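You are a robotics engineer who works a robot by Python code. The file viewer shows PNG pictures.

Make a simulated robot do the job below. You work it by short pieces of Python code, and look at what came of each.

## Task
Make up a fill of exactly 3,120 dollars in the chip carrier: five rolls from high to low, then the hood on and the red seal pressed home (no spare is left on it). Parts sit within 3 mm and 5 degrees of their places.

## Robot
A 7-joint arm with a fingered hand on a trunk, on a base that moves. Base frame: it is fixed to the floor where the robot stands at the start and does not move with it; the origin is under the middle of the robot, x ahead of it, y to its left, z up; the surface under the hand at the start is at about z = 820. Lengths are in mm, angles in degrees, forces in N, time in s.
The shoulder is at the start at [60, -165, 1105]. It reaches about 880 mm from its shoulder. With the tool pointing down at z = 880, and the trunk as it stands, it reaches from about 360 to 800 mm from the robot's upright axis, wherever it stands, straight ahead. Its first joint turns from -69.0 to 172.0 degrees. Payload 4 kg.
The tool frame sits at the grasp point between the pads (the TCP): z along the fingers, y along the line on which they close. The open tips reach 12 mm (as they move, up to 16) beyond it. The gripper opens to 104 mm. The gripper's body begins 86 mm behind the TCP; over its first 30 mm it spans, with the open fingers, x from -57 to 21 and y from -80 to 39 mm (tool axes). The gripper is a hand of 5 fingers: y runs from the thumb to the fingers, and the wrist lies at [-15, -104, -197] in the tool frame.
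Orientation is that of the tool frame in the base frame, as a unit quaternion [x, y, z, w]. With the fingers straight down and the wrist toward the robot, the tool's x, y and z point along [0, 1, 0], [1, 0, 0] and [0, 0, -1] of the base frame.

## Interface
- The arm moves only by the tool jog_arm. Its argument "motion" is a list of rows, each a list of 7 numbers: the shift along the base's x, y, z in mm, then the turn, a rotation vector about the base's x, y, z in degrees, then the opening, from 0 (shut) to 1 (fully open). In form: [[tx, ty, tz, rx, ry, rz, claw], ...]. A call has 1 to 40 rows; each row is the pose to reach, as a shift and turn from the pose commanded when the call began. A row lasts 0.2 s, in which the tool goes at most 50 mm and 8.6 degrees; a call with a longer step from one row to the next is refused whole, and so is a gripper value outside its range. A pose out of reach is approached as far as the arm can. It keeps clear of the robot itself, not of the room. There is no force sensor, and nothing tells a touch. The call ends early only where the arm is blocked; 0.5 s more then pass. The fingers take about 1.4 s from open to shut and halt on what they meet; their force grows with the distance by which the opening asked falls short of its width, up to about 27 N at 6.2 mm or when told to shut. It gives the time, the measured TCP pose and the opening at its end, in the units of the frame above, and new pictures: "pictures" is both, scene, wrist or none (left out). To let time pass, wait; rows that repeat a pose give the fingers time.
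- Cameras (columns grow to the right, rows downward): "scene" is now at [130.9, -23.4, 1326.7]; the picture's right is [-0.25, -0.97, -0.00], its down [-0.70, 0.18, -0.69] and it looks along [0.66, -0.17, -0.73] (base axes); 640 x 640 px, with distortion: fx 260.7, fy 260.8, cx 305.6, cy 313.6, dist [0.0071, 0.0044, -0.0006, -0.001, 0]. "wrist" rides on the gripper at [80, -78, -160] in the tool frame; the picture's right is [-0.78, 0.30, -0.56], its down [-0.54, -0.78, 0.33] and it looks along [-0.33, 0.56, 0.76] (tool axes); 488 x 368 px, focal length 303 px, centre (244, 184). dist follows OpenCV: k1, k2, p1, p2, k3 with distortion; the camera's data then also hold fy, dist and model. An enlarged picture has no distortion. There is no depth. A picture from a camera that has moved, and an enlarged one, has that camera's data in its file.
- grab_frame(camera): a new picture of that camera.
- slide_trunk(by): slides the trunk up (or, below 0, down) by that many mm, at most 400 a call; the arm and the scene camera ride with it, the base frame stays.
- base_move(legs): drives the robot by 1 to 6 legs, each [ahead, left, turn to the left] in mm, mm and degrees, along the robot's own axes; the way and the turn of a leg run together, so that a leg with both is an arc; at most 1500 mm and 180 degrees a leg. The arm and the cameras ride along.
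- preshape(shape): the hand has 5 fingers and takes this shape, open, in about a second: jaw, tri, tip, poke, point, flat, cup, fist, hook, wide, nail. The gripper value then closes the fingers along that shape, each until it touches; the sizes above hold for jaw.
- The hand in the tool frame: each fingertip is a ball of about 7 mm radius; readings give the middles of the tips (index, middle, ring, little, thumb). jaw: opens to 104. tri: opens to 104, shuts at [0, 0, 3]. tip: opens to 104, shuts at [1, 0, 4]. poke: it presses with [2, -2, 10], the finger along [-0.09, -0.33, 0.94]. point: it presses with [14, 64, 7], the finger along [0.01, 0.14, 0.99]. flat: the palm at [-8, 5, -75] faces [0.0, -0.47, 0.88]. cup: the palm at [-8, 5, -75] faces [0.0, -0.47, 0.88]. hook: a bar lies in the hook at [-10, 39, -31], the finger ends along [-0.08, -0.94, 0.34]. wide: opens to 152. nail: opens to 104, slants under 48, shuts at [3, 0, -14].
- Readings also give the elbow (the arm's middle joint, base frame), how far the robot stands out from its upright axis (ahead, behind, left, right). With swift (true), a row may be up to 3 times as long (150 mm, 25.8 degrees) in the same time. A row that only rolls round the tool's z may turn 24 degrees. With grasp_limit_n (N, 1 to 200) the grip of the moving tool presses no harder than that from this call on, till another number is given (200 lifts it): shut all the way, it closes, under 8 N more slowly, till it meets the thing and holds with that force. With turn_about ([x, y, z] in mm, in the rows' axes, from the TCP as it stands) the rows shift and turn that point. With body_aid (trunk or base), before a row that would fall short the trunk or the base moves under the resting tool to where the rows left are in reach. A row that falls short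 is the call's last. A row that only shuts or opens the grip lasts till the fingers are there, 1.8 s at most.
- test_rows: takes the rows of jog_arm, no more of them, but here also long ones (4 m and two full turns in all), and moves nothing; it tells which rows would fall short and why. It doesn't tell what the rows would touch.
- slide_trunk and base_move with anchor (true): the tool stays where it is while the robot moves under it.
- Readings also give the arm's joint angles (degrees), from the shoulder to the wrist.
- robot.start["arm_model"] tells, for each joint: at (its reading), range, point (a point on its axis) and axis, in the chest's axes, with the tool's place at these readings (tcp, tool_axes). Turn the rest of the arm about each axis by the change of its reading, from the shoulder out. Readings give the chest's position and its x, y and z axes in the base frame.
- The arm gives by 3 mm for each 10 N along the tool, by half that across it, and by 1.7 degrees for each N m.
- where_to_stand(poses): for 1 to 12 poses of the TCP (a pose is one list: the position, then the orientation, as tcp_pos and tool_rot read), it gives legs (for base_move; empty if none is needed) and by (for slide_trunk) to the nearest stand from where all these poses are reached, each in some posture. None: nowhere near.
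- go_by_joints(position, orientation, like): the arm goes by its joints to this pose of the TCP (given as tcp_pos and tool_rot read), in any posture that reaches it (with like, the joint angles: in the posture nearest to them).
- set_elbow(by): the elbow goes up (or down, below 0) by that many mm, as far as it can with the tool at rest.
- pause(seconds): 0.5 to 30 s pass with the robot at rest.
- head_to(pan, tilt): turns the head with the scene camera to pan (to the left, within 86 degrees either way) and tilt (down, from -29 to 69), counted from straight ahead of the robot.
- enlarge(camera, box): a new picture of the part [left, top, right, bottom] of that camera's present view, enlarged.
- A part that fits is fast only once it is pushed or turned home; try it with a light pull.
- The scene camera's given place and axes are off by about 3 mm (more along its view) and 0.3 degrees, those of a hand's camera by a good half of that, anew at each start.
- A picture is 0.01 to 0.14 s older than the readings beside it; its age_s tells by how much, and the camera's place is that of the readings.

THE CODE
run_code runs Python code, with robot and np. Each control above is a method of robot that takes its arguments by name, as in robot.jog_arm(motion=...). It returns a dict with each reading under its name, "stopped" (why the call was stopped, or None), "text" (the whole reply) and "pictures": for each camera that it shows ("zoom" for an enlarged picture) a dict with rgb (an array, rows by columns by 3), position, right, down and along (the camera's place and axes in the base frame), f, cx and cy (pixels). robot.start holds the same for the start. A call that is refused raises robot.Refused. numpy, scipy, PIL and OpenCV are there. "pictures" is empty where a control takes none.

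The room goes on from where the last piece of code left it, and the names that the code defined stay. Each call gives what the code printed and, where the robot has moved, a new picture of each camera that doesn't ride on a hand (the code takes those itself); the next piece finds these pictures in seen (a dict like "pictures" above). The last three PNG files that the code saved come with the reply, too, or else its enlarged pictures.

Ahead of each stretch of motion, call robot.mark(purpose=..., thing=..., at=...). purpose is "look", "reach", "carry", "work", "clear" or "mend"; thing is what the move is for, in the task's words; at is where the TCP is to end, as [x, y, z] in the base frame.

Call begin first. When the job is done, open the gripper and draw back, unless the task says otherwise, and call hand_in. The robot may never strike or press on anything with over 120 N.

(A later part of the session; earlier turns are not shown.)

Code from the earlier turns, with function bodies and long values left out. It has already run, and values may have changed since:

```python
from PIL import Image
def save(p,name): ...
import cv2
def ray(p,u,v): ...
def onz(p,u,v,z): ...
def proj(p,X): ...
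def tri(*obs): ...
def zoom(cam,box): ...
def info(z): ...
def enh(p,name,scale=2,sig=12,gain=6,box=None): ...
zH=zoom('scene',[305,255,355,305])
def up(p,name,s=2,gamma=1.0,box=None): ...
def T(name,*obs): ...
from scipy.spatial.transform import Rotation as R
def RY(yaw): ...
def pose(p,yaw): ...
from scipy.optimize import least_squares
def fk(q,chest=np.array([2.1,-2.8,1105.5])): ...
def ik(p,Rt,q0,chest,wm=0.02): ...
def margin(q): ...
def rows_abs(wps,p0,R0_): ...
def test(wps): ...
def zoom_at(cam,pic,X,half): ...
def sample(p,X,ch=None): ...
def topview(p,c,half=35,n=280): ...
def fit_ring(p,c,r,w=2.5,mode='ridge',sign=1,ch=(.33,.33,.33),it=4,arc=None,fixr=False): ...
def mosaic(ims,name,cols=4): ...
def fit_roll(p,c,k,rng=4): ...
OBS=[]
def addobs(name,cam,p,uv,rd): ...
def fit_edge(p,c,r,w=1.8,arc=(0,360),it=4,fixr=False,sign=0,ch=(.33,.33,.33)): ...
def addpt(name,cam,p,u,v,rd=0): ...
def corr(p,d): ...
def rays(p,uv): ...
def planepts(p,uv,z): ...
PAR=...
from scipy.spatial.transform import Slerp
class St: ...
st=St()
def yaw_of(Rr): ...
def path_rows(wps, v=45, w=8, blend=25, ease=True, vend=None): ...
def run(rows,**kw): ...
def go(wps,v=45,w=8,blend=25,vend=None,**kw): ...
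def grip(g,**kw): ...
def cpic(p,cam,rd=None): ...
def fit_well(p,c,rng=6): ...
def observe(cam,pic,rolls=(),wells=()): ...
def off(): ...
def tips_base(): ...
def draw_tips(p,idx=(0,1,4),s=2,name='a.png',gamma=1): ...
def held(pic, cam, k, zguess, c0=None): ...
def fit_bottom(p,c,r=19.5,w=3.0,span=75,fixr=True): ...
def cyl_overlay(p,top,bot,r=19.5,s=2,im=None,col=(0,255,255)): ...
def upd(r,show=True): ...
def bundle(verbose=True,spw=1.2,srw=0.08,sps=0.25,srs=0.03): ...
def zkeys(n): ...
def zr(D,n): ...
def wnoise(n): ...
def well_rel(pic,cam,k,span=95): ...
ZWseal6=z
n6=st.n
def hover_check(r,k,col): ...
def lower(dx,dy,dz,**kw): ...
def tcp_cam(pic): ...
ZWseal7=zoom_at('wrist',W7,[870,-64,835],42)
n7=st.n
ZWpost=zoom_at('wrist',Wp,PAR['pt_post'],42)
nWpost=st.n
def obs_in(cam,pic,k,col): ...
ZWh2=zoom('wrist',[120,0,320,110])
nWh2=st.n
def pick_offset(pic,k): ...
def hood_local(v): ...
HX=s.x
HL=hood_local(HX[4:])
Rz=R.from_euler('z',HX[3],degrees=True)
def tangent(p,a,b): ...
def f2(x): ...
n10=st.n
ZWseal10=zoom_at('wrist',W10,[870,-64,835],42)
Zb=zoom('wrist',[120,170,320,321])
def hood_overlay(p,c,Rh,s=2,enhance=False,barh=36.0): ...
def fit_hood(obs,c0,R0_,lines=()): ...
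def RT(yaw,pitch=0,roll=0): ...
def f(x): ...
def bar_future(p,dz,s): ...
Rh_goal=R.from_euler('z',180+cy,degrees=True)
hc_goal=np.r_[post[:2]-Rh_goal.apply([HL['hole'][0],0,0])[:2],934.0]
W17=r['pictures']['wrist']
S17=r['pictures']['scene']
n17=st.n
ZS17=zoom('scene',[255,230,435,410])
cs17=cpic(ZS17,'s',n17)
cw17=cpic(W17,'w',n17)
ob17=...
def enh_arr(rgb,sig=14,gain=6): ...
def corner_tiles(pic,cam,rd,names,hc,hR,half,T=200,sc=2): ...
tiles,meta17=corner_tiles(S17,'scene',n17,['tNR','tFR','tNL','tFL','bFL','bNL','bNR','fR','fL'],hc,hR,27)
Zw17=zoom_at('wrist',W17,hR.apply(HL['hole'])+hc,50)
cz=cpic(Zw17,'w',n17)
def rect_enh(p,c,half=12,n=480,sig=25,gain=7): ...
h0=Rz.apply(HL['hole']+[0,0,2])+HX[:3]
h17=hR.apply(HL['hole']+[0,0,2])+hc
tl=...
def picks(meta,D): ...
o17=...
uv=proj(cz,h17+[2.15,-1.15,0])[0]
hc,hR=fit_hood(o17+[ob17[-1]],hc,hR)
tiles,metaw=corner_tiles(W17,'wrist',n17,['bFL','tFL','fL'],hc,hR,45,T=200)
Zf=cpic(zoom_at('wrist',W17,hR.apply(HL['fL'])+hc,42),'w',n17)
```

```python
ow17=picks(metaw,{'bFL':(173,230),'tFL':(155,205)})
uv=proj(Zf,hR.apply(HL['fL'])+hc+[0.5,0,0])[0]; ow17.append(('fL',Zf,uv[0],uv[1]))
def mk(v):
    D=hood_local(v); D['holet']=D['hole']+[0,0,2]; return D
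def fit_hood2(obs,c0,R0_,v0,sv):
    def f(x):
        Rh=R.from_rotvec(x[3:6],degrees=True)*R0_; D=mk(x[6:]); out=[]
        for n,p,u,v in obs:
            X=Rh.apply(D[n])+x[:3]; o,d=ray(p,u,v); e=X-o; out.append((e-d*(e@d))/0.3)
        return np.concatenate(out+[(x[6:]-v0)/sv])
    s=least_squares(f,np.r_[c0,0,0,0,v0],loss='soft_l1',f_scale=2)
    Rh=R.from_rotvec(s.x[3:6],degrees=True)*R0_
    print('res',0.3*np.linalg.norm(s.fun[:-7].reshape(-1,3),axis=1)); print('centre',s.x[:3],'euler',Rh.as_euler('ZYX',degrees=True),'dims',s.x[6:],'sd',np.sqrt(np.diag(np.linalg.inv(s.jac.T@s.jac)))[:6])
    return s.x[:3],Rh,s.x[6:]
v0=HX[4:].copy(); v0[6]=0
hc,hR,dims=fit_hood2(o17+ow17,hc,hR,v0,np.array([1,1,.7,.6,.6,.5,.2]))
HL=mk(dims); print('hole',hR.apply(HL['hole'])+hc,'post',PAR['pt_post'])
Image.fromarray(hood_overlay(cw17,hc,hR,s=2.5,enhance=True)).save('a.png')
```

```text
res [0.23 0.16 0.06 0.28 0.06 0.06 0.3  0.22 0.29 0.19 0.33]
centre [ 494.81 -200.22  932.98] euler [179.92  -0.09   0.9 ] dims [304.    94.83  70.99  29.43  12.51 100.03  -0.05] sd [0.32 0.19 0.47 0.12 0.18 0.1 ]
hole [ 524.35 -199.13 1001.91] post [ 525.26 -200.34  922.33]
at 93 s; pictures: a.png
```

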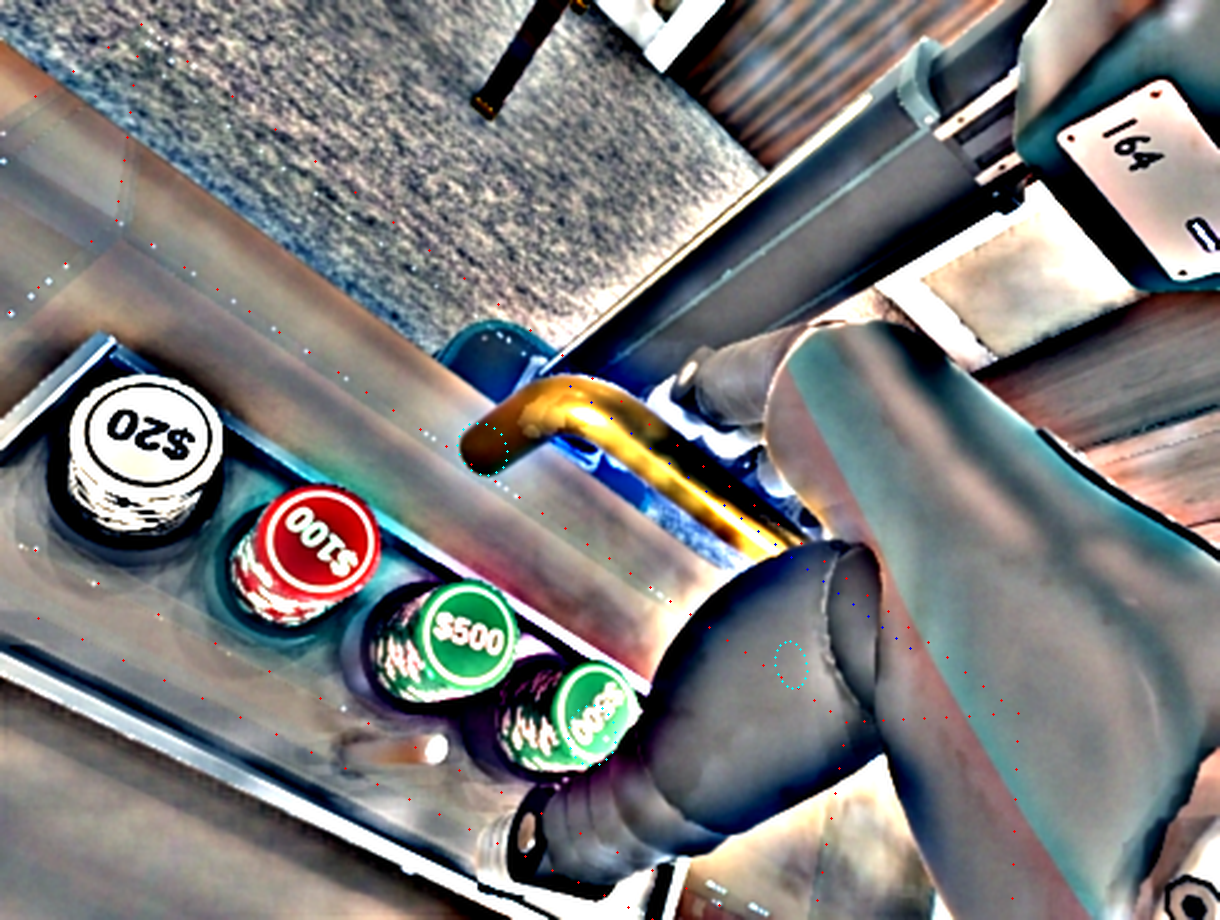

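```python
def move_hood(hc,hR,hole_goal,Rgoal):
    dR=Rgoal*hR.inv(); hole=hR.apply(HL['hole'])+hc
    tt=st.p+[-2.5,1.0,0]
    newt=hole_goal+dR.apply(tt-hole)
    return st.p+(newt-tt),dR*st.R
ws=np.array([PAR['wello_%d'%k] for k in range(1,6)]); cy=np.degrees(np.arctan(-np.polyfit(ws[:,1],ws[:,0],1)[0])); print(cy)
Rh_goal=R.from_euler('z',180+cy,degrees=True); post=PAR['pt_post'].copy()
pn,Rn=move_hood(hc,hR,np.r_[post[:2],927.5],Rh_goal); print(pn-st.p)
sl=Slerp([0,1],R.concatenate([st.R,Rn])); p=st.p.copy()
rows=[(np.r_[p[:2]+(pn-p)[:2]*min(1,f_*5),p[2]+(pn-p)[2]*f_],sl(min(1,f_*5)),0) for f_ in (0.07,0.22,0.42,0.62,0.8,0.93,1.0)]
r=run(rows,pictures='both'); W18=r['pictures']['wrist']; S18=r['pictures']['scene']; n18=st.n
for k,cn in zip(range(3,6),'grw'): obs_in('wrist',W18,k,cn)
for k,cn in ((1,'b'),(5,'w')): obs_in('scene',S18,k,cn)
bundle(0)
hR18=Rh_goal; hc18=np.r_[post[:2],927.5]-hR18.apply(HL['hole'])
tiles,meta18=corner_tiles(S18,'scene',n18,['tNR','tFR','tNL','tFL','bFL','bFR','fR','fL'],hc18,hR18,27)
t2,metaw18=corner_tiles(W18,'wrist',n18,['bFL','tFL','fL'],hc18,hR18,45)
mosaic(tiles+t2,'a.png',4)
Zw18=cpic(zoom_at('wrist',W18,PAR['pt_post'],42),'w',n18); up(Zw18,'b.png',2)
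Image.fromarray(np.hstack([rect_enh(Zw18,PAR['pt_post']+[0,0,7.2],gain=5),rect_enh(Zw18,PAR['pt_post'],gain=3)])).save('c.png')
```

```text
-1.0287373994221378
[  0.92  -0.45 -74.48]
t 94.4 stopped None tcp [ 491.6 -201.   912. ] cmd [ 495.43 -202.05  913.03] ypr [-179.5    -0.8     1.46] width 97.1
  tips [[5.5, 49.9, 4.1], [-11.0, 48.0, 5.0], [-27.2, 49.2, 0.1], [-43.1, 47.6, -14.6], [-1.2, -59.4, 2.0]] q [101.0, 39.2, -111.0, 80.2, 123.8, -105.9, -141.8] chest [4.3, -3.0, 1131.9]
wrist in 3 [ 485.65 -198.65  900.22] d [1.31 0.38 0.  ] 15.69 1.0 by size [ 485.41 -198.4   899.71]
wrist in 4 [ 483.65 -257.16  900.22] d [1.3  0.58 0.  ] 15.7 1.0 by size [ 483.42 -257.08  899.76]
wrist in 5 [ 482.18 -315.36  900.22] d [1.29 0.74 0.  ] 15.7 1.0 by size [ 481.99 -315.43  899.84]
scene in 1 [485.37 -83.91 900.22] d [0.12 0.04 0.  ] 15.74 1.0 by size [485.4  -83.92 900.19]
scene in 5 [ 480.95 -316.08  900.22] d [0.06 0.01 0.  ] 15.75 1.0 by size [ 480.75 -315.92  900.48]
at 94 s; pictures: scene, a.png, b.png, c.png
```

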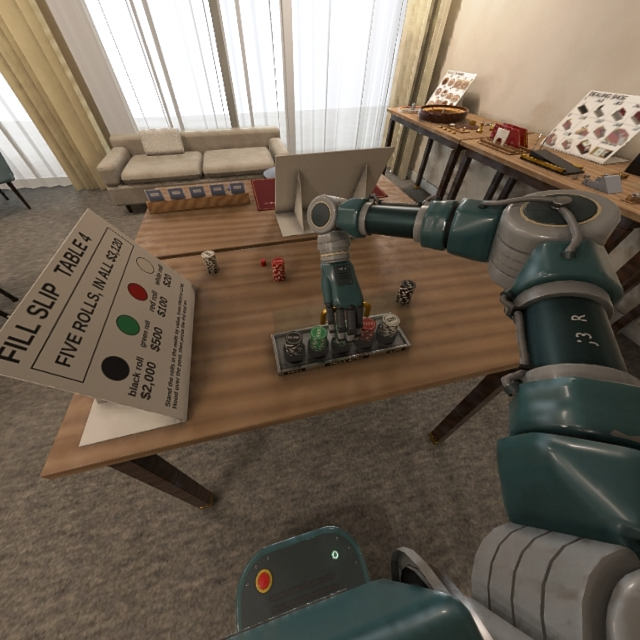

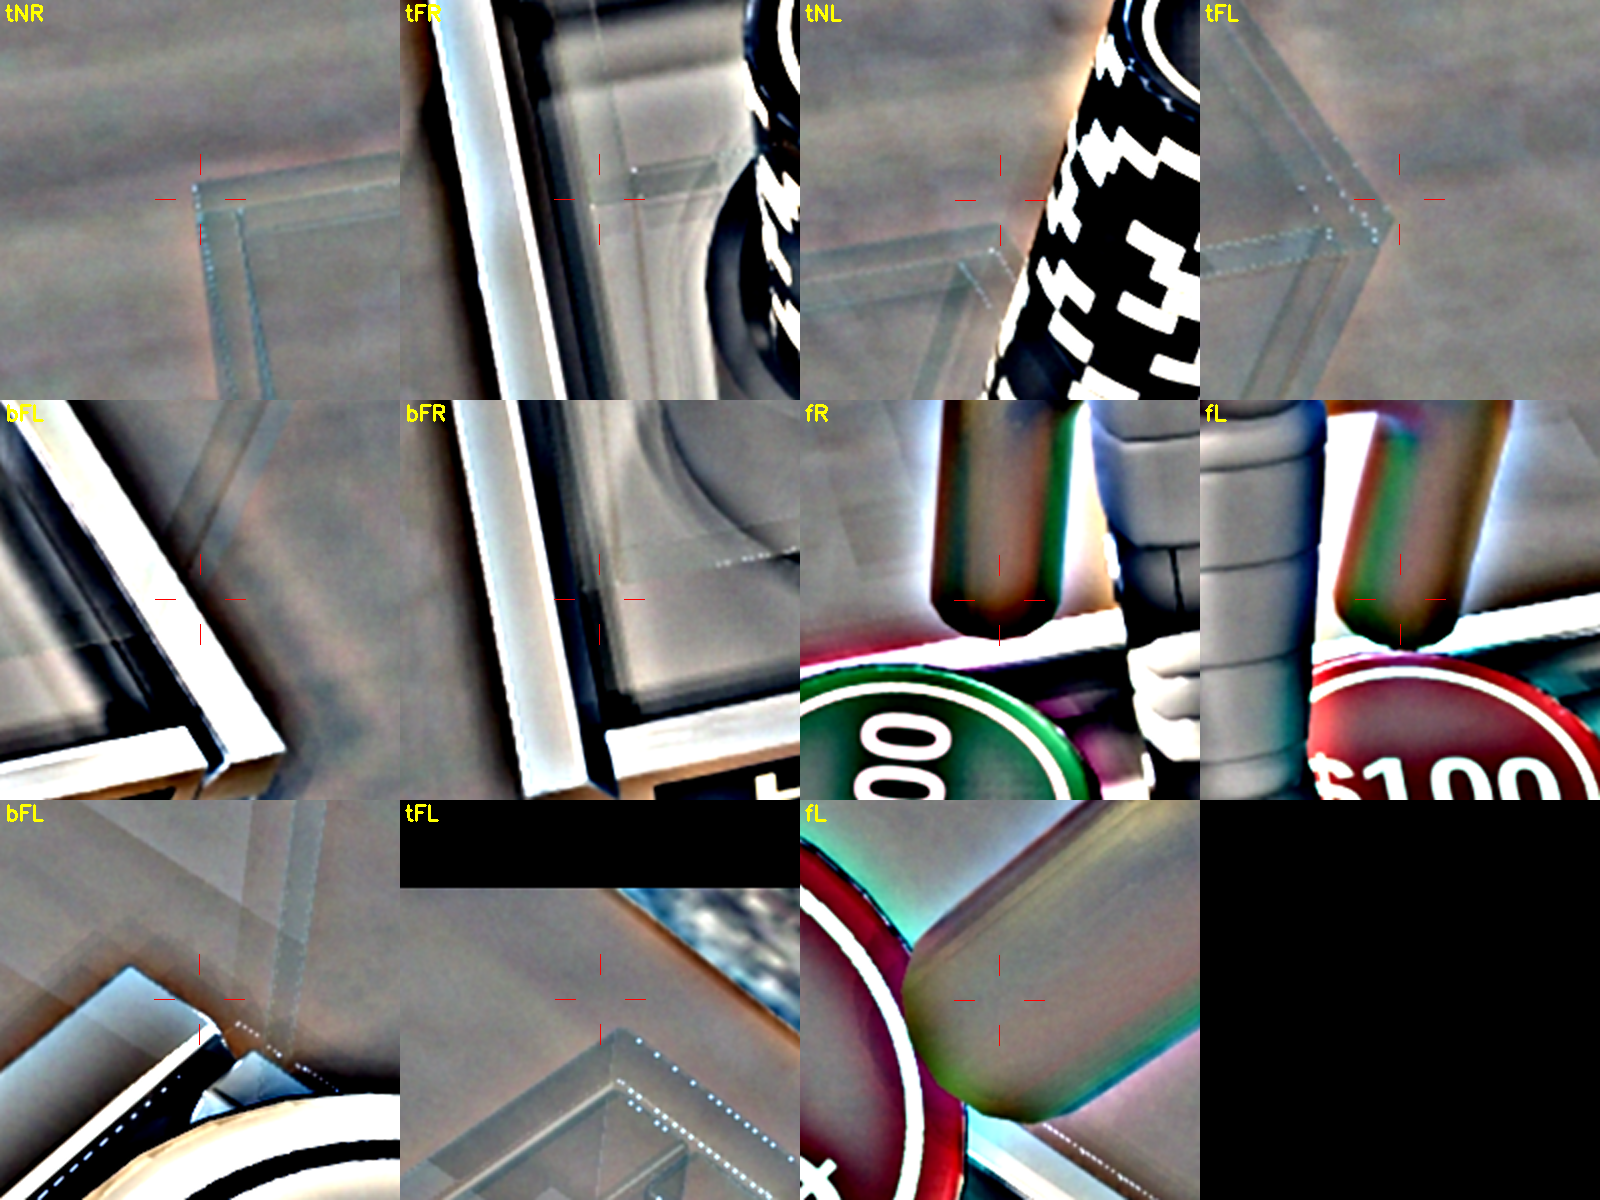

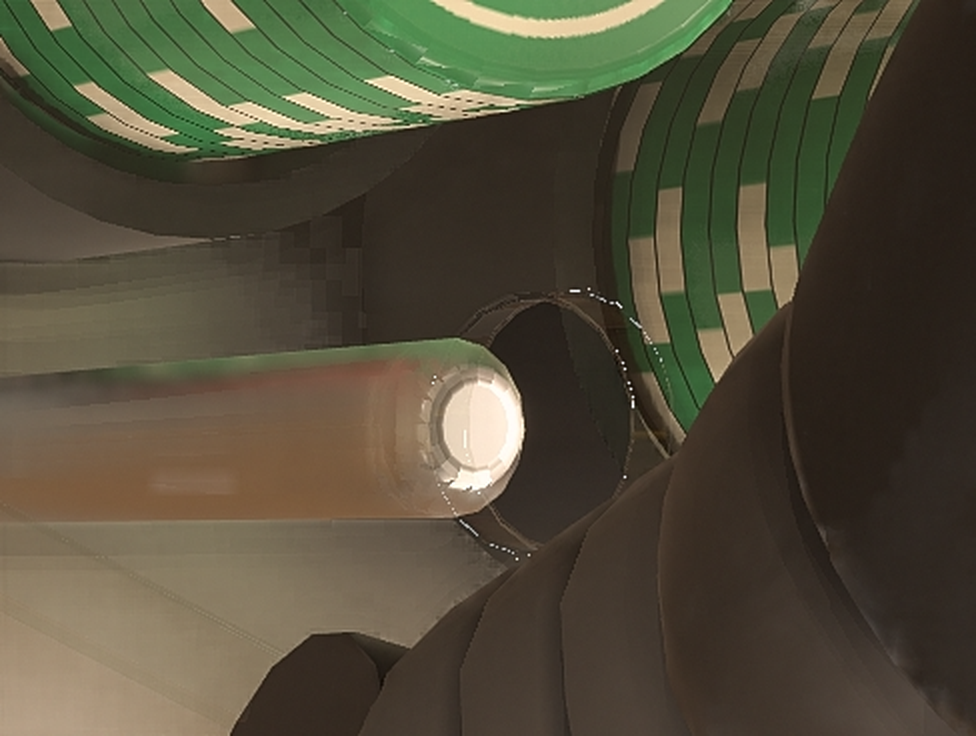

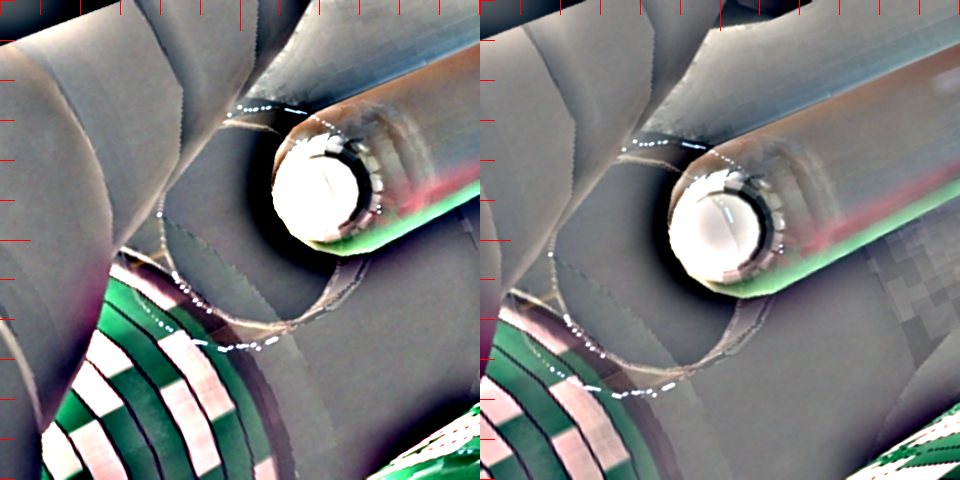

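```python
o18=picks(meta18,{'tNR':(193,185),'tFR':(189,177),'tNL':(197,223),'tFL':(194,218),'fR':(196,193.5),'fL':(198,206)})+picks(metaw18,{'bFL':(237,223),'tFL':(215,228),'fL':(210,207)})
uv=proj(Zw18,PAR['pt_post']+[0.15,0.3,7.2])[0]; o18.append(('holet',Zw18,uv[0],uv[1]))
hc,hR,d2=fit_hood2(o18,hc18,hR18,dims,np.array([.3,.3,.3,.2,.2,.2,.1]))
print('hole',hR.apply(HL['hole'])+hc,'post',PAR['pt_post'])
for n in ('bFL','bFR','bNL','bNR'): print(n,hR.apply(HL[n])+hc-(hR18.apply(HL[n])+np.r_[PAR['pt_post'][:2],927.5]-hR18.apply(HL['hole'])))
```

```text
res [0.22 0.05 0.15 0.19 0.14 0.17 0.2  0.08 0.26 0.28]
centre [ 495.19 -198.4   858.59] euler [178.77  -0.48  -0.82] dims [304.14  94.76  71.07  29.54  12.53  99.98  -0.06] sd [0.3  0.17 0.37 0.11 0.19 0.09]
hole [ 525.17 -199.97  927.33] post [ 525.42 -200.24  922.27]
bFL [-1.35  1.56 -1.69]
bFR [-0.25  1.5   2.64]
bNL [-1.36  1.22 -2.48]
bNR [-0.26  1.17  1.85]
at 94 s; pictures: none, as the robot has not moved
```

```python
Rg=Slerp([0,1],R.concatenate([hR,Rh_goal]))(0.65)
pn,Rn=move_hood(hc,hR,np.r_[PAR['pt_post'][:2],927.33-24.3],Rg); print(pn-st.p)
sl=Slerp([0,1],R.concatenate([st.R,Rn])); p=st.p.copy()
rows=[(np.r_[p[:2]+(pn-p)[:2]*min(1,f_*5),p[2]+(pn-p)[2]*f_],sl(min(1,f_*5)),0) for f_ in (0.08,0.22,0.4,0.56,0.7,0.82,0.92,1.0)]
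r=run(rows,pictures='both'); W19=r['pictures']['wrist']; S19=r['pictures']['scene']; n19=st.n
for k,cn in zip(range(3,6),'grw'): obs_in('wrist',W19,k,cn)
for k,cn in ((1,'b'),(5,'w')): obs_in('scene',S19,k,cn)
bundle(0)
hRf=Rh_goal; hcf=np.r_[PAR['pt_post'][:2]-hRf.apply(HL['hole'])[:2],834.2]
tiles,meta19=corner_tiles(S19,'scene',n19,['tNR','tFR','tNL','tFL','bFL','bFR','fR','fL'],hcf,hRf,27)
t2,metaw19=corner_tiles(W19,'wrist',n19,['bFL','tFL','fL','holet'],hcf,hRf,45)
mosaic(tiles+t2,'a.png',4); up(W19,'b.png',2)
```

```text
[  0.33  -0.47 -24.45]
t 96.5 stopped None tcp [ 492.7 -201.5  889.6] cmd [ 495.76 -202.53  888.57] ypr [-179.34   -1.21    0.74] width 97.4
  tips [[5.3, 49.5, 4.3], [-11.0, 48.0, 5.0], [-27.2, 49.2, 0.1], [-42.1, 47.9, -14.5], [0.6, -58.9, 1.6]] q [98.6, 39.0, -111.1, 80.3, 121.6, -103.8, -142.1] chest [4.2, -3.0, 1131.9]
wrist in 3 [ 484.88 -200.01  900.16] d [ 0.38 -1.07  0.  ] 15.67 1.0 by size [ 484.55 -199.67  899.55]
wrist in 4 [ 482.93 -258.45  900.16] d [ 0.42 -0.81  0.  ] 15.7 0.86 by size [ 482.71 -258.38  899.75]
wrist in 5 [ 481.53 -316.59  900.16] d [ 0.47 -0.58  0.  ] 15.67 1.0 by size [ 481.19 -316.72  899.55]
scene in 1 [485.52 -83.86 900.16] d [ 0.11 -0.    0.  ] 15.74 1.0 by size [485.59 -83.87 900.06]
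scene in 5 [ 481.1  -316.03  900.16] d [ 0.05 -0.03  0.  ] 15.74 1.0 by size [ 481.05 -315.98  900.23]
at 97 s; pictures: scene, a.png, b.png
```

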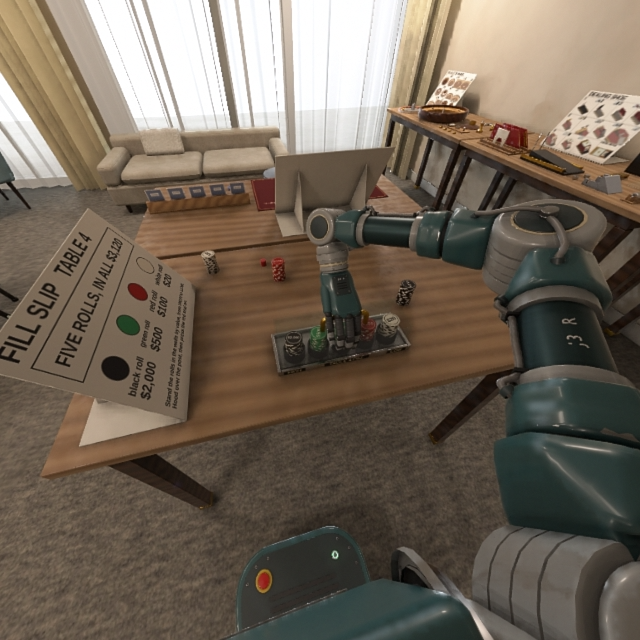

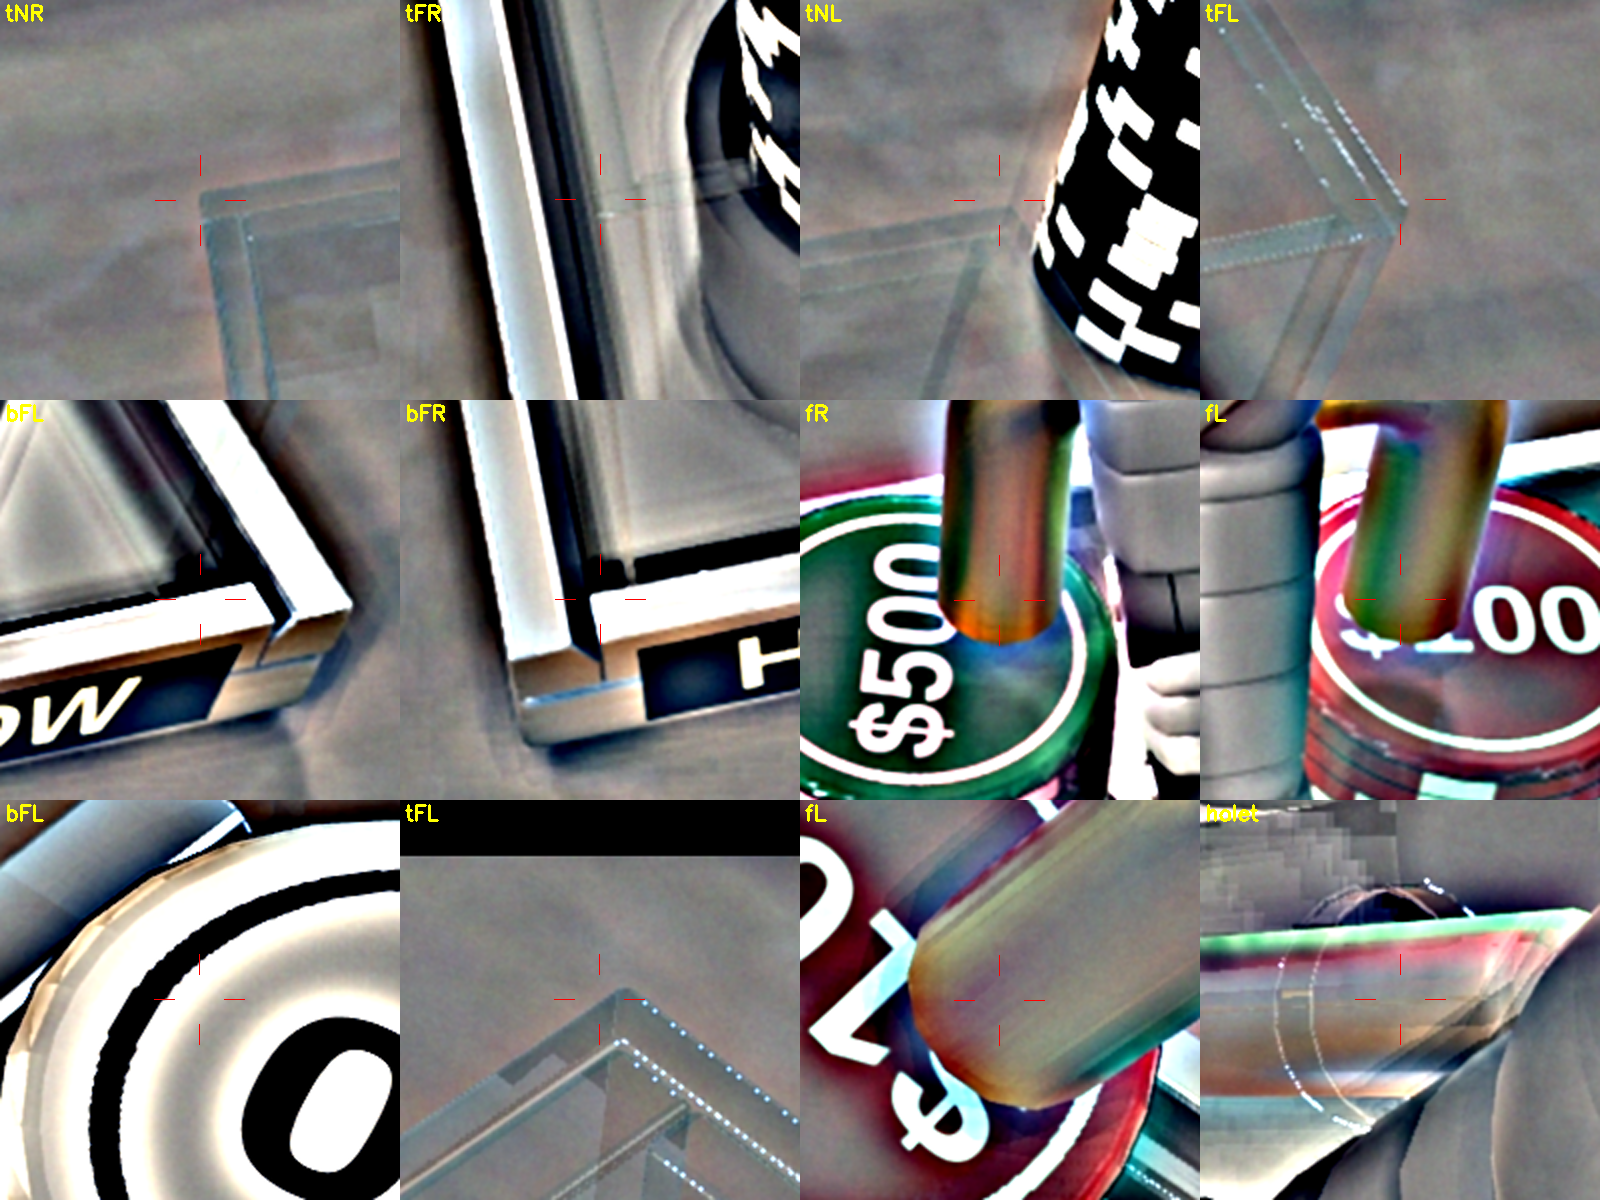

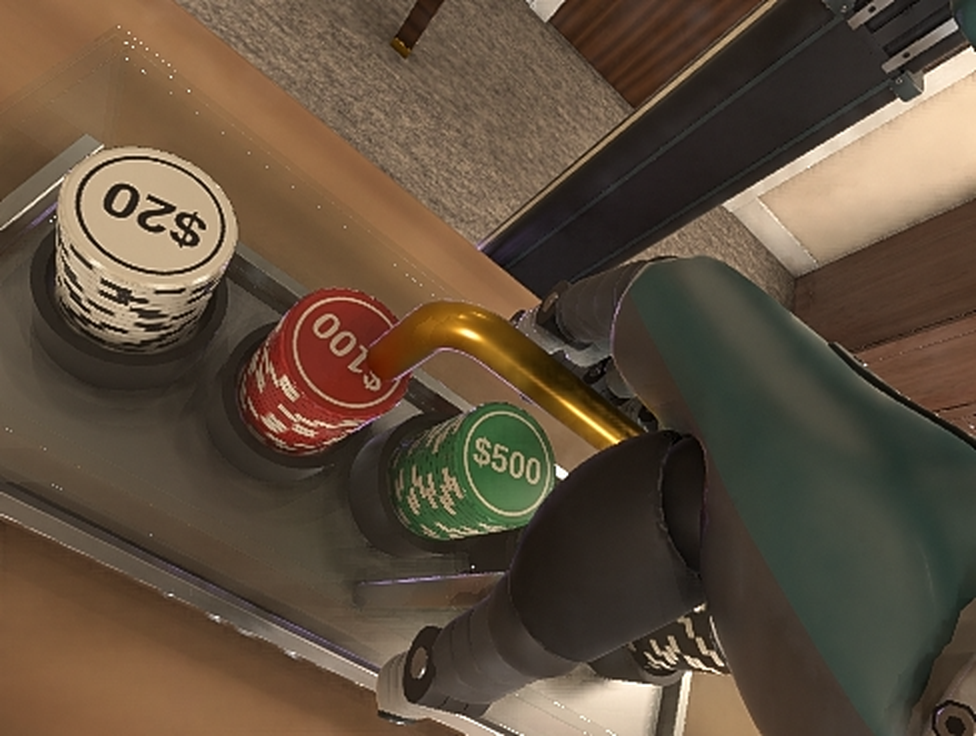

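```python
robot.mark(purpose='clear',thing='hood',at=[float(st.p[0]),float(st.p[1]),980])
r=grip(0.82)
p=st.p.copy()
r=go([(p+[0,0,45],st.R,0.82),(p+[4,0,92],RT(176),0.8)],v=35,pictures='both'); W20=r['pictures']['wrist']; S20=r['pictures']['scene']; n20=st.n
for k,cn in zip(range(3,6),'grw'): obs_in('wrist',W20,k,cn)
for k,cn in ((1,'b'),(5,'w')): obs_in('scene',S20,k,cn)
observe('scene',S20,['rf','wf'],[]); bundle(0)
hcf=np.r_[PAR['pt_post'][:2]-hRf.apply(HL['hole'])[:2],834.2]
tiles,meta20=corner_tiles(S20,'scene',n20,['tNR','tFR','tNL','tFL'],hcf,hRf,27)
t2,metaw20=corner_tiles(W20,'wrist',n20,['tFL','tNL','fL','holet'],hcf,hRf,45)
mosaic(tiles+t2,'a.png',4); up(W20,'b.png',2)
ZS20s=zoom_at('scene',S20,[870,-64,835],27)
sv=[(ZWseal6,'w',n6),(ZWseal7,'w',n7),(ZWseal10,'w',n10),(ZS20s,'s',n20)]
ims=[]
for z,c_,n_ in sv:
    cz_=cpic(z,c_,n_); u,v=proj(cz_,[871.5,-63.3,834])[0]; im=np.pad(z['rgb'],((100,100),(100,100),(0,0)))[int(v):int(v)+200,int(u):int(u)+200]; ims.append(cv2.resize(im,None,fx=2,fy=2,interpolation=cv2.INTER_CUBIC))
mosaic(ims,'c.png',4)
```

```text
t 98.1 stopped None tcp [ 492.7 -201.6  889.2] cmd [ 495.76 -202.53  888.57] ypr [-179.5    -1.37    0.74] width 124.0
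  tips [[5.4, 68.3, -2.6], [-10.9, 70.5, -1.9], [-27.0, 70.3, -6.1], [-41.2, 65.2, -25.0], [0.2, -69.9, -3.9]] q [98.5, 39.1, -111.0, 80.2, 121.5, -103.8, -142.2] chest [3.8, -2.8, 1131.9]
t 99.6 stopped None tcp [ 497.5 -202.   981.5] cmd [ 499.76 -202.53  980.57] ypr [176.03   0.07   0.41] width 119.7
  tips [[6.3, 68.1, -1.9], [-11.5, 68.2, -1.5], [-27.1, 69.4, -4.7], [-43.5, 66.2, -24.8], [0.0, -68.2, -3.3]] q [106.0, 38.6, -108.7, 76.9, 128.8, -112.7, -136.6] chest [3.8, -2.9, 1134.6]
wrist in 3 [ 484.33 -197.58  900.11] d [-0.19  1.45  0.  ] 15.77 0.86 by size [ 484.48 -197.75  900.56]
wrist in 4 [ 482.3  -256.42  900.11] d [-0.22  1.3   0.  ] 15.78 0.88 by size [ 482.51 -256.49  900.7 ]
wrist in 5 [ 480.8  -314.91  900.11] d [-0.26  1.18  0.  ] 15.78 1.0 by size [ 481.01 -314.85  900.68]
scene in 1 [485.43 -83.98 900.11] d [ 0.01 -0.05  0.  ] 15.73 1.0 by size [485.54 -84.   899.96]
scene in 5 [ 481.03 -316.19  900.11] d [-0.03 -0.1   0.  ] 15.75 1.0 by size [ 480.86 -316.05  900.33]
s rf [ 790.88 -102.58  888.12] d [ 0.02 -0.08  0.  ] 15.75 1.0
s wf [883.21 101.52 888.12] d [ 0.14 -0.04  0.  ] 15.74 1.0
at 100 s; pictures: scene, a.png, b.png, c.png
```

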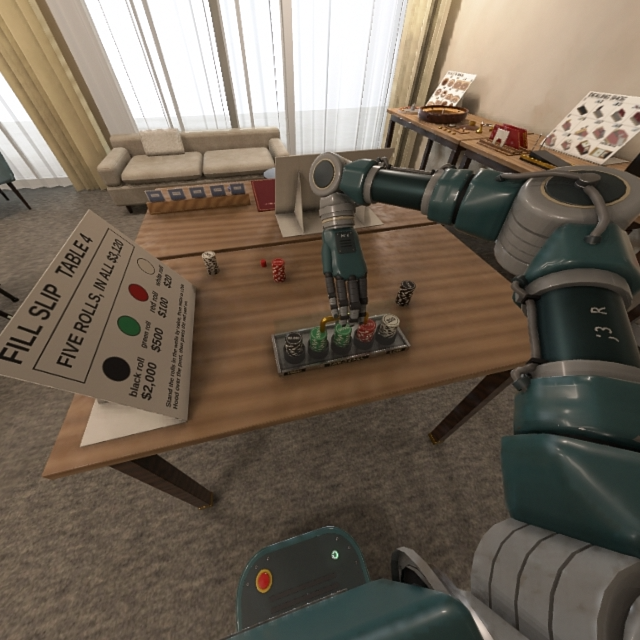

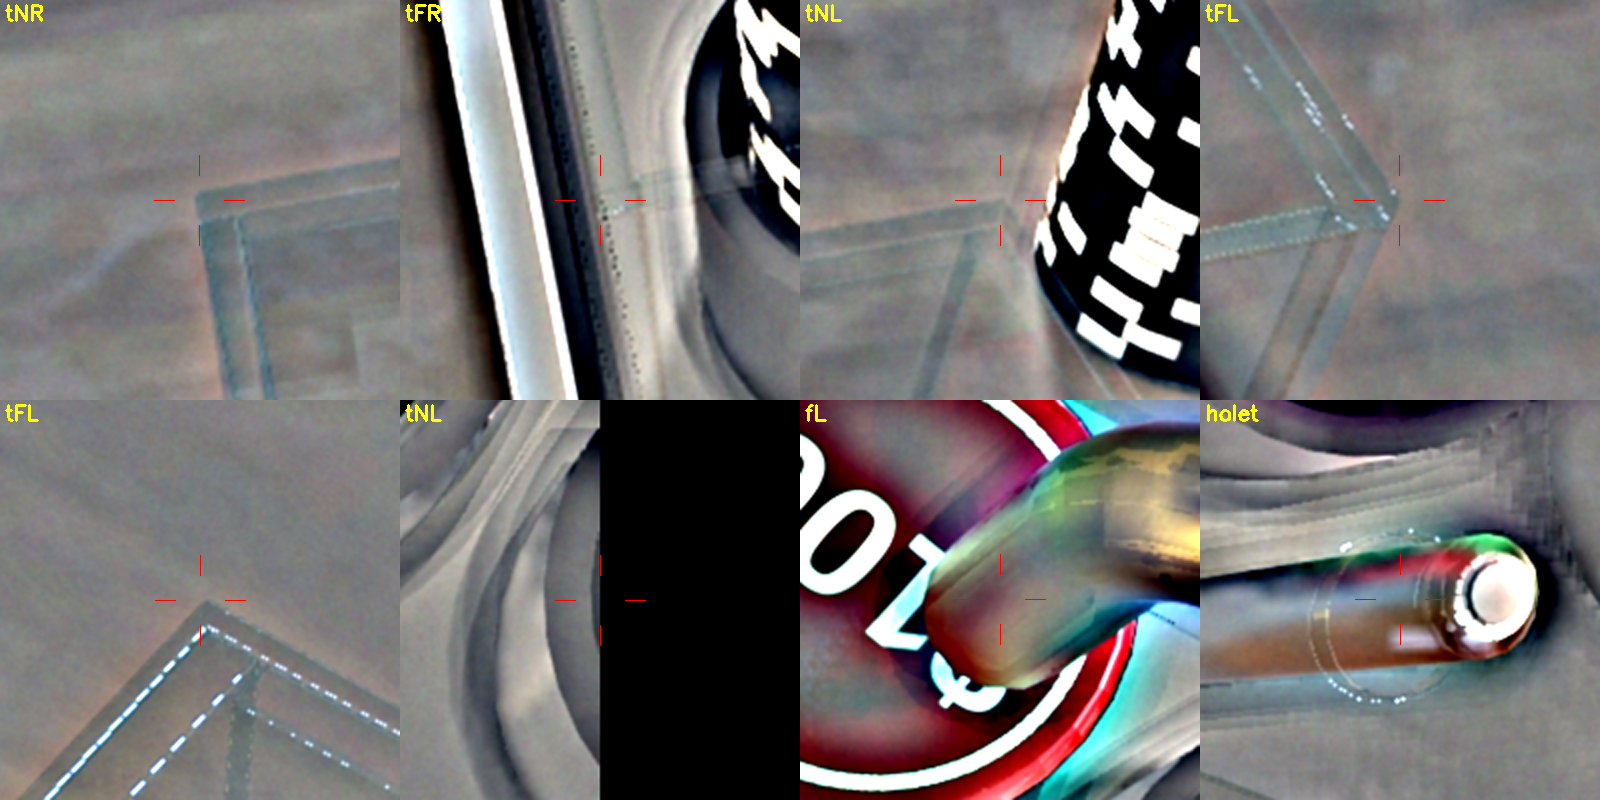

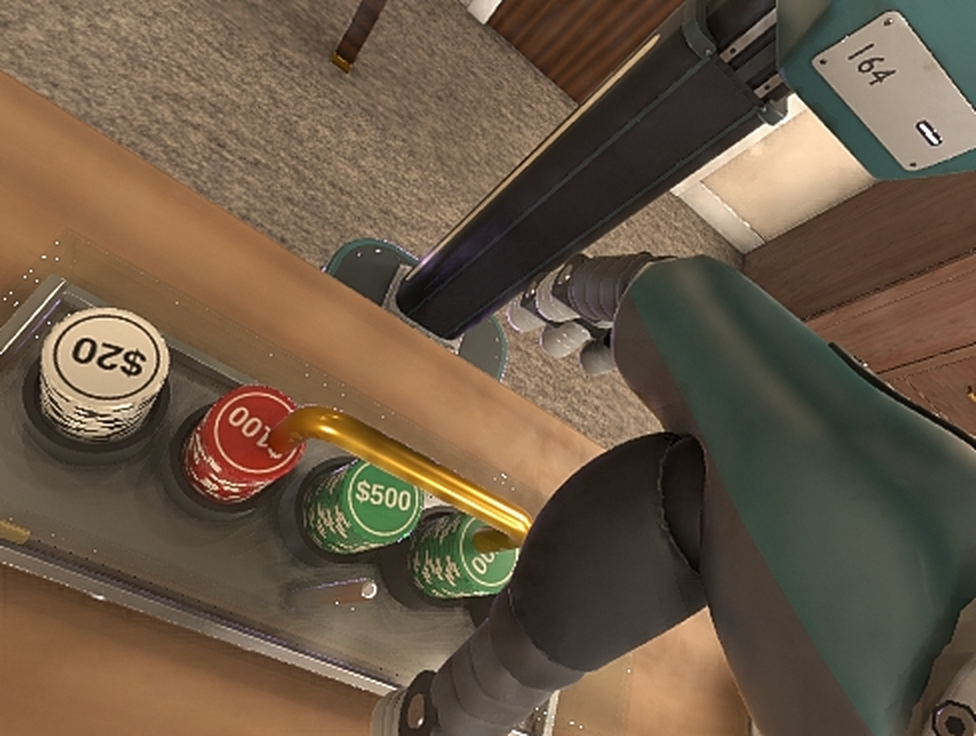

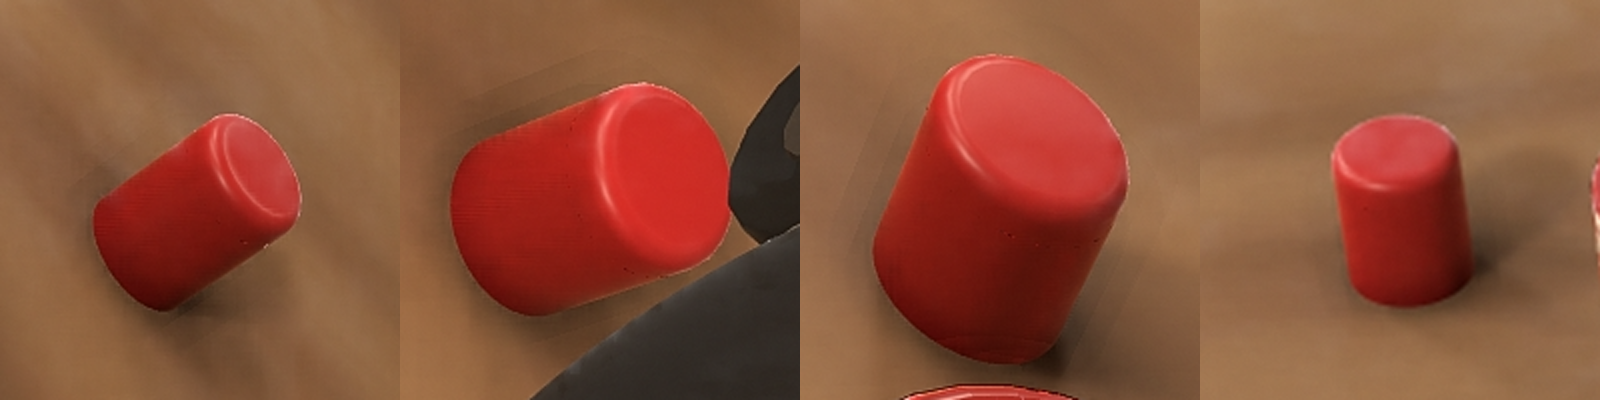

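```python
def red_contour(p,X,rad=22):
    im=p['rgb'].astype(float); m=((im[...,0]>2.0*im[...,1])&(im[...,0]>45)&(im[...,1]<1.45*im[...,2]+14)).astype(np.uint8)
    m=cv2.morphologyEx(m,cv2.MORPH_CLOSE,np.ones((3,3),np.uint8))
    n,lab=cv2.connectedComponents(m); u,v=proj(p,X)[0]
    ys,xs=np.nonzero(m); j=np.argmin((xs-u)**2+(ys-v)**2); mm=(lab==lab[ys[j],xs[j]]).astype(np.uint8)
    c=max(cv2.findContours(mm,cv2.RETR_EXTERNAL,cv2.CHAIN_APPROX_NONE)[0],key=len)[:,0].astype(float)
    return c+0.5,mm
def sdf_seal(Pl,r,h,f=2.0):
    rho=np.hypot(Pl[...,0],Pl[...,1]); z=Pl[...,2]
    ff=np.where(z>h/2,f,0.3); a=rho-(r-ff); b=np.abs(z-h/2)-(h/2-ff)
    return np.hypot(np.maximum(a,0),np.maximum(b,0))+np.minimum(np.maximum(a,b),0)-ff
def sil_res(p,uv,c,Rs,r,h):
    d=rays(p,uv); d/=np.linalg.norm(d,axis=1)[:,None]; o=p['position']
    t0=d@(c+Rs.apply([0,0,h/2])-o); tt=t0[:,None]+np.linspace(-16,16,129)
    Pl=((o+d[:,None]*tt[...,None])-c)@Rs.as_matrix()
    return sdf_seal(Pl,r,h).min(1)
views=[]
for z,c_,n_ in sv:
    p=cpic(z,c_,n_); cc,mm=red_contour(p,[871.5,-63.3,834]); views.append((p,cc[::4]))
I3=R.identity()
s=least_squares(lambda x:np.concatenate([sil_res(p,uv,x[:3],I3,x[3],x[4]) for p,uv in views]),[871.5,-63.3,824,9,20],loss='cauchy',f_scale=0.3,diff_step=1e-5)
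SEAL=s.x; print('seal base centre, r, h',SEAL,'rms',np.sqrt(np.mean(s.fun**2)))
ims=[]
for p,uv in views:
    im=cyl_overlay(p,SEAL[:3]+[0,0,SEAL[4]],SEAL[:3],SEAL[3],s=2)
    for q in uv: cv2.circle(im,(int(q[0]*2),int(q[1]*2)),1,(255,255,0),-1)
    u,v=proj(p,[871.5,-63.3,834])[0]*2; ims.append(np.pad(im,((200,200),(200,200),(0,0)))[int(v):int(v)+400,int(u):int(u)+400])
mosaic(ims,'a.png',4)
for ch in ([84,-3,1134],[104,-3,1134],[124,-3,1134]):
    ch=np.array(ch,float); print(ch)
    for nm,p_,y_ in (('seal',[872,-63,838],0),('sealup',[872,-63,900],0),('seal20',[872,-63,838],20),('put',[525,-200,925],90),('putup',[525,-200,980],90)):
        q,e=ik(np.array(p_,float),RY(y_),np.array([80,40,-80,70,70,-60,20.]),ch); print('  ',nm,q.round(0),round(e,1))
```

```text
seal base centre, r, h [872.3  -63.51 821.69   8.81  21.24] rms 0.42037421778082434
[  84.   -3. 1134.]
   seal [ 75.   9. -71.  36.  50. -55.  32.] 0.0
   sealup [ 81.  11. -73.  40.  54. -61.  32.] 0.0
   seal20 [ 75.   9. -66.  30.  65. -51.  -1.] 0.0
   put [ 65.  69. -61. 108. 113. -75. -56.] 0.0
   putup [ 75.  69. -64. 107. 118. -80. -52.] 0.0
[ 104.   -3. 1134.]
   seal [ 74.  14. -72.  47.  48. -58.  38.] 0.0
   sealup [ 80.  15. -74.  51.  52. -63.  38.] 0.0
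   seal20 [ 73.  15. -68.  43.  62. -53.   7.] 0.0
   put [ 62.  72. -60. 112. 113. -74. -55.] 0.0
   putup [ 73.  72. -63. 111. 118. -79. -51.] 0.0
[ 124.   -3. 1134.]
   seal [ 72.  18. -73.  56.  46. -61.  42.] 0.0
   sealup [ 79.  19. -75.  59.  52. -65.  42.] 0.0
   seal20 [ 71.  19. -68.  53.  59. -55.  13.] 0.0
   put [ 60.  75. -58. 116. 114. -73. -54.] 0.0
   putup [ 71.  75. -61. 115. 119. -78. -50.] 0.0
at 100 s; pictures: a.png
```

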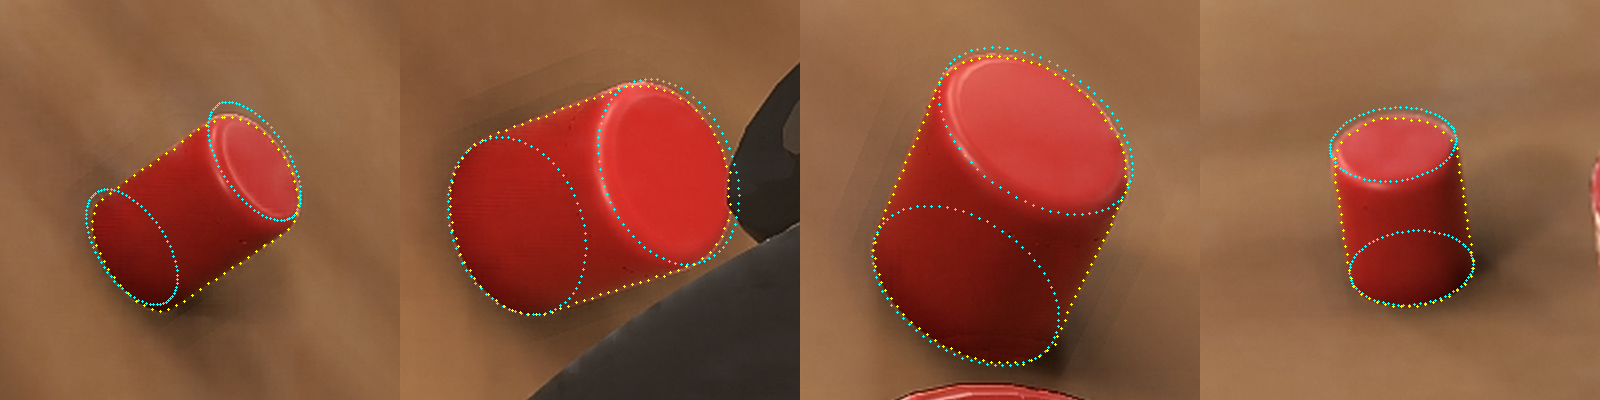

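```python
robot.mark(purpose='reach',thing='red seal',at=[873,-63.5,839.5])
pre=st.r['robot x, y, heading']; mp0=st.mp.copy()
r=robot.base_move(legs=[[110,0,0]]); print(r['text']); upd(r,False)
r2=robot.preshape(shape='tri'); upd(r2); st.g=1.0
S21=robot.grab_frame(camera='scene')['pictures']['scene']; W21=robot.grab_frame(camera='wrist')['pictures']['wrist']
N0=len(OBS)
observe('scene',S21,['rf','wf','bf'],[]); obs_in('scene',S21,1,'b'); obs_in('scene',S21,5,'w'); obs_in('wrist',W21,4,'r'); obs_in('wrist',W21,3,'g')
print(pre,r['robot x, y, heading'],mp0)
```

```text
time_s: 101.4
tcp_pos: [604.9, -202.0, 980.1]
tool_rot: [-0.683, 0.731, 0.003, 0.001]
width: 120.0
shape: wide
fingertips: [[6.3, 68.1, -1.9], [-11.5, 68.2, -1.5], [-27.1, 69.4, -4.7], [-43.5, 66.2, -24.8], [0.0, -68.2, -3.3]]
joint angles: [106.0, 38.7, -108.7, 77.0, 128.8, -112.7, -136.6]
elbow: [436.8, -363.8, 1202.4]
trunk travel left (down, up): [-630.0, 280.0]
robot x, y, heading: [105.3, -2.7, 0.0]
stands out: [667.0, 240.0, 240.0, 442.0]
chest position: [112.5, -2.4, 1134.1]
chest axes: [[1.0, 0.0001, -0.0034], [-0.0001, 1.0, 0.0026], [0.0034, -0.0026, 1.0]]
head pan, tilt: [-14.5, 46.5]
t 102.3 stopped None tcp [ 604.4 -203.1  981.8] cmd [ 499.76 -202.53  980.57] ypr [176.03   0.07   0.41] width 96.4
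  tips [[8.7, 58.9, 2.0], [-8.4, 60.4, 4.1], [-24.9, -6.8, -52.4], [-37.5, -7.6, -54.8], [0.5, -59.1, 2.4]] q [106.0, 38.8, -108.7, 77.1, 128.8, -112.7, -136.6] chest [112.5, -2.5, 1134.1]
s rf [ 790.8  -102.41  888.13] d [-0.04 -0.02  0.  ] 15.75 1.0
s wf [883.07 101.67 888.13] d [ 0.01 -0.    0.  ] 15.73 1.0
s bf [ 596.6  -429.54  888.13] d [0.12 0.03 0.  ] 15.74 1.0
scene in 1 [485.45 -83.82 900.13] d [0.03 0.   0.  ] 15.74 1.0 by size [485.52 -83.84 900.  ]
scene in 5 [ 481.1  -316.    900.13] d [ 0.05 -0.02  0.  ] 15.74 1.0 by size [ 481.1  -316.    900.13]
wrist in 4 [ 482.96 -256.57  900.13] d [0.44 1.04 0.  ] 15.72 0.87 by size [ 482.77 -256.54  899.9 ]
wrist in 3 [ 484.8  -197.91  900.13] d [0.29 1.   0.  ] 15.72 1.0 by size [ 484.56 -197.8   899.84]
[0.9, 0.6, -0.2] [105.3, -2.7, 0.0] [ 497.5 -202.   981.5]
at 102 s; pictures: scene, 373_zoom.png, 374_zoom.png, 375_zoom.png
```

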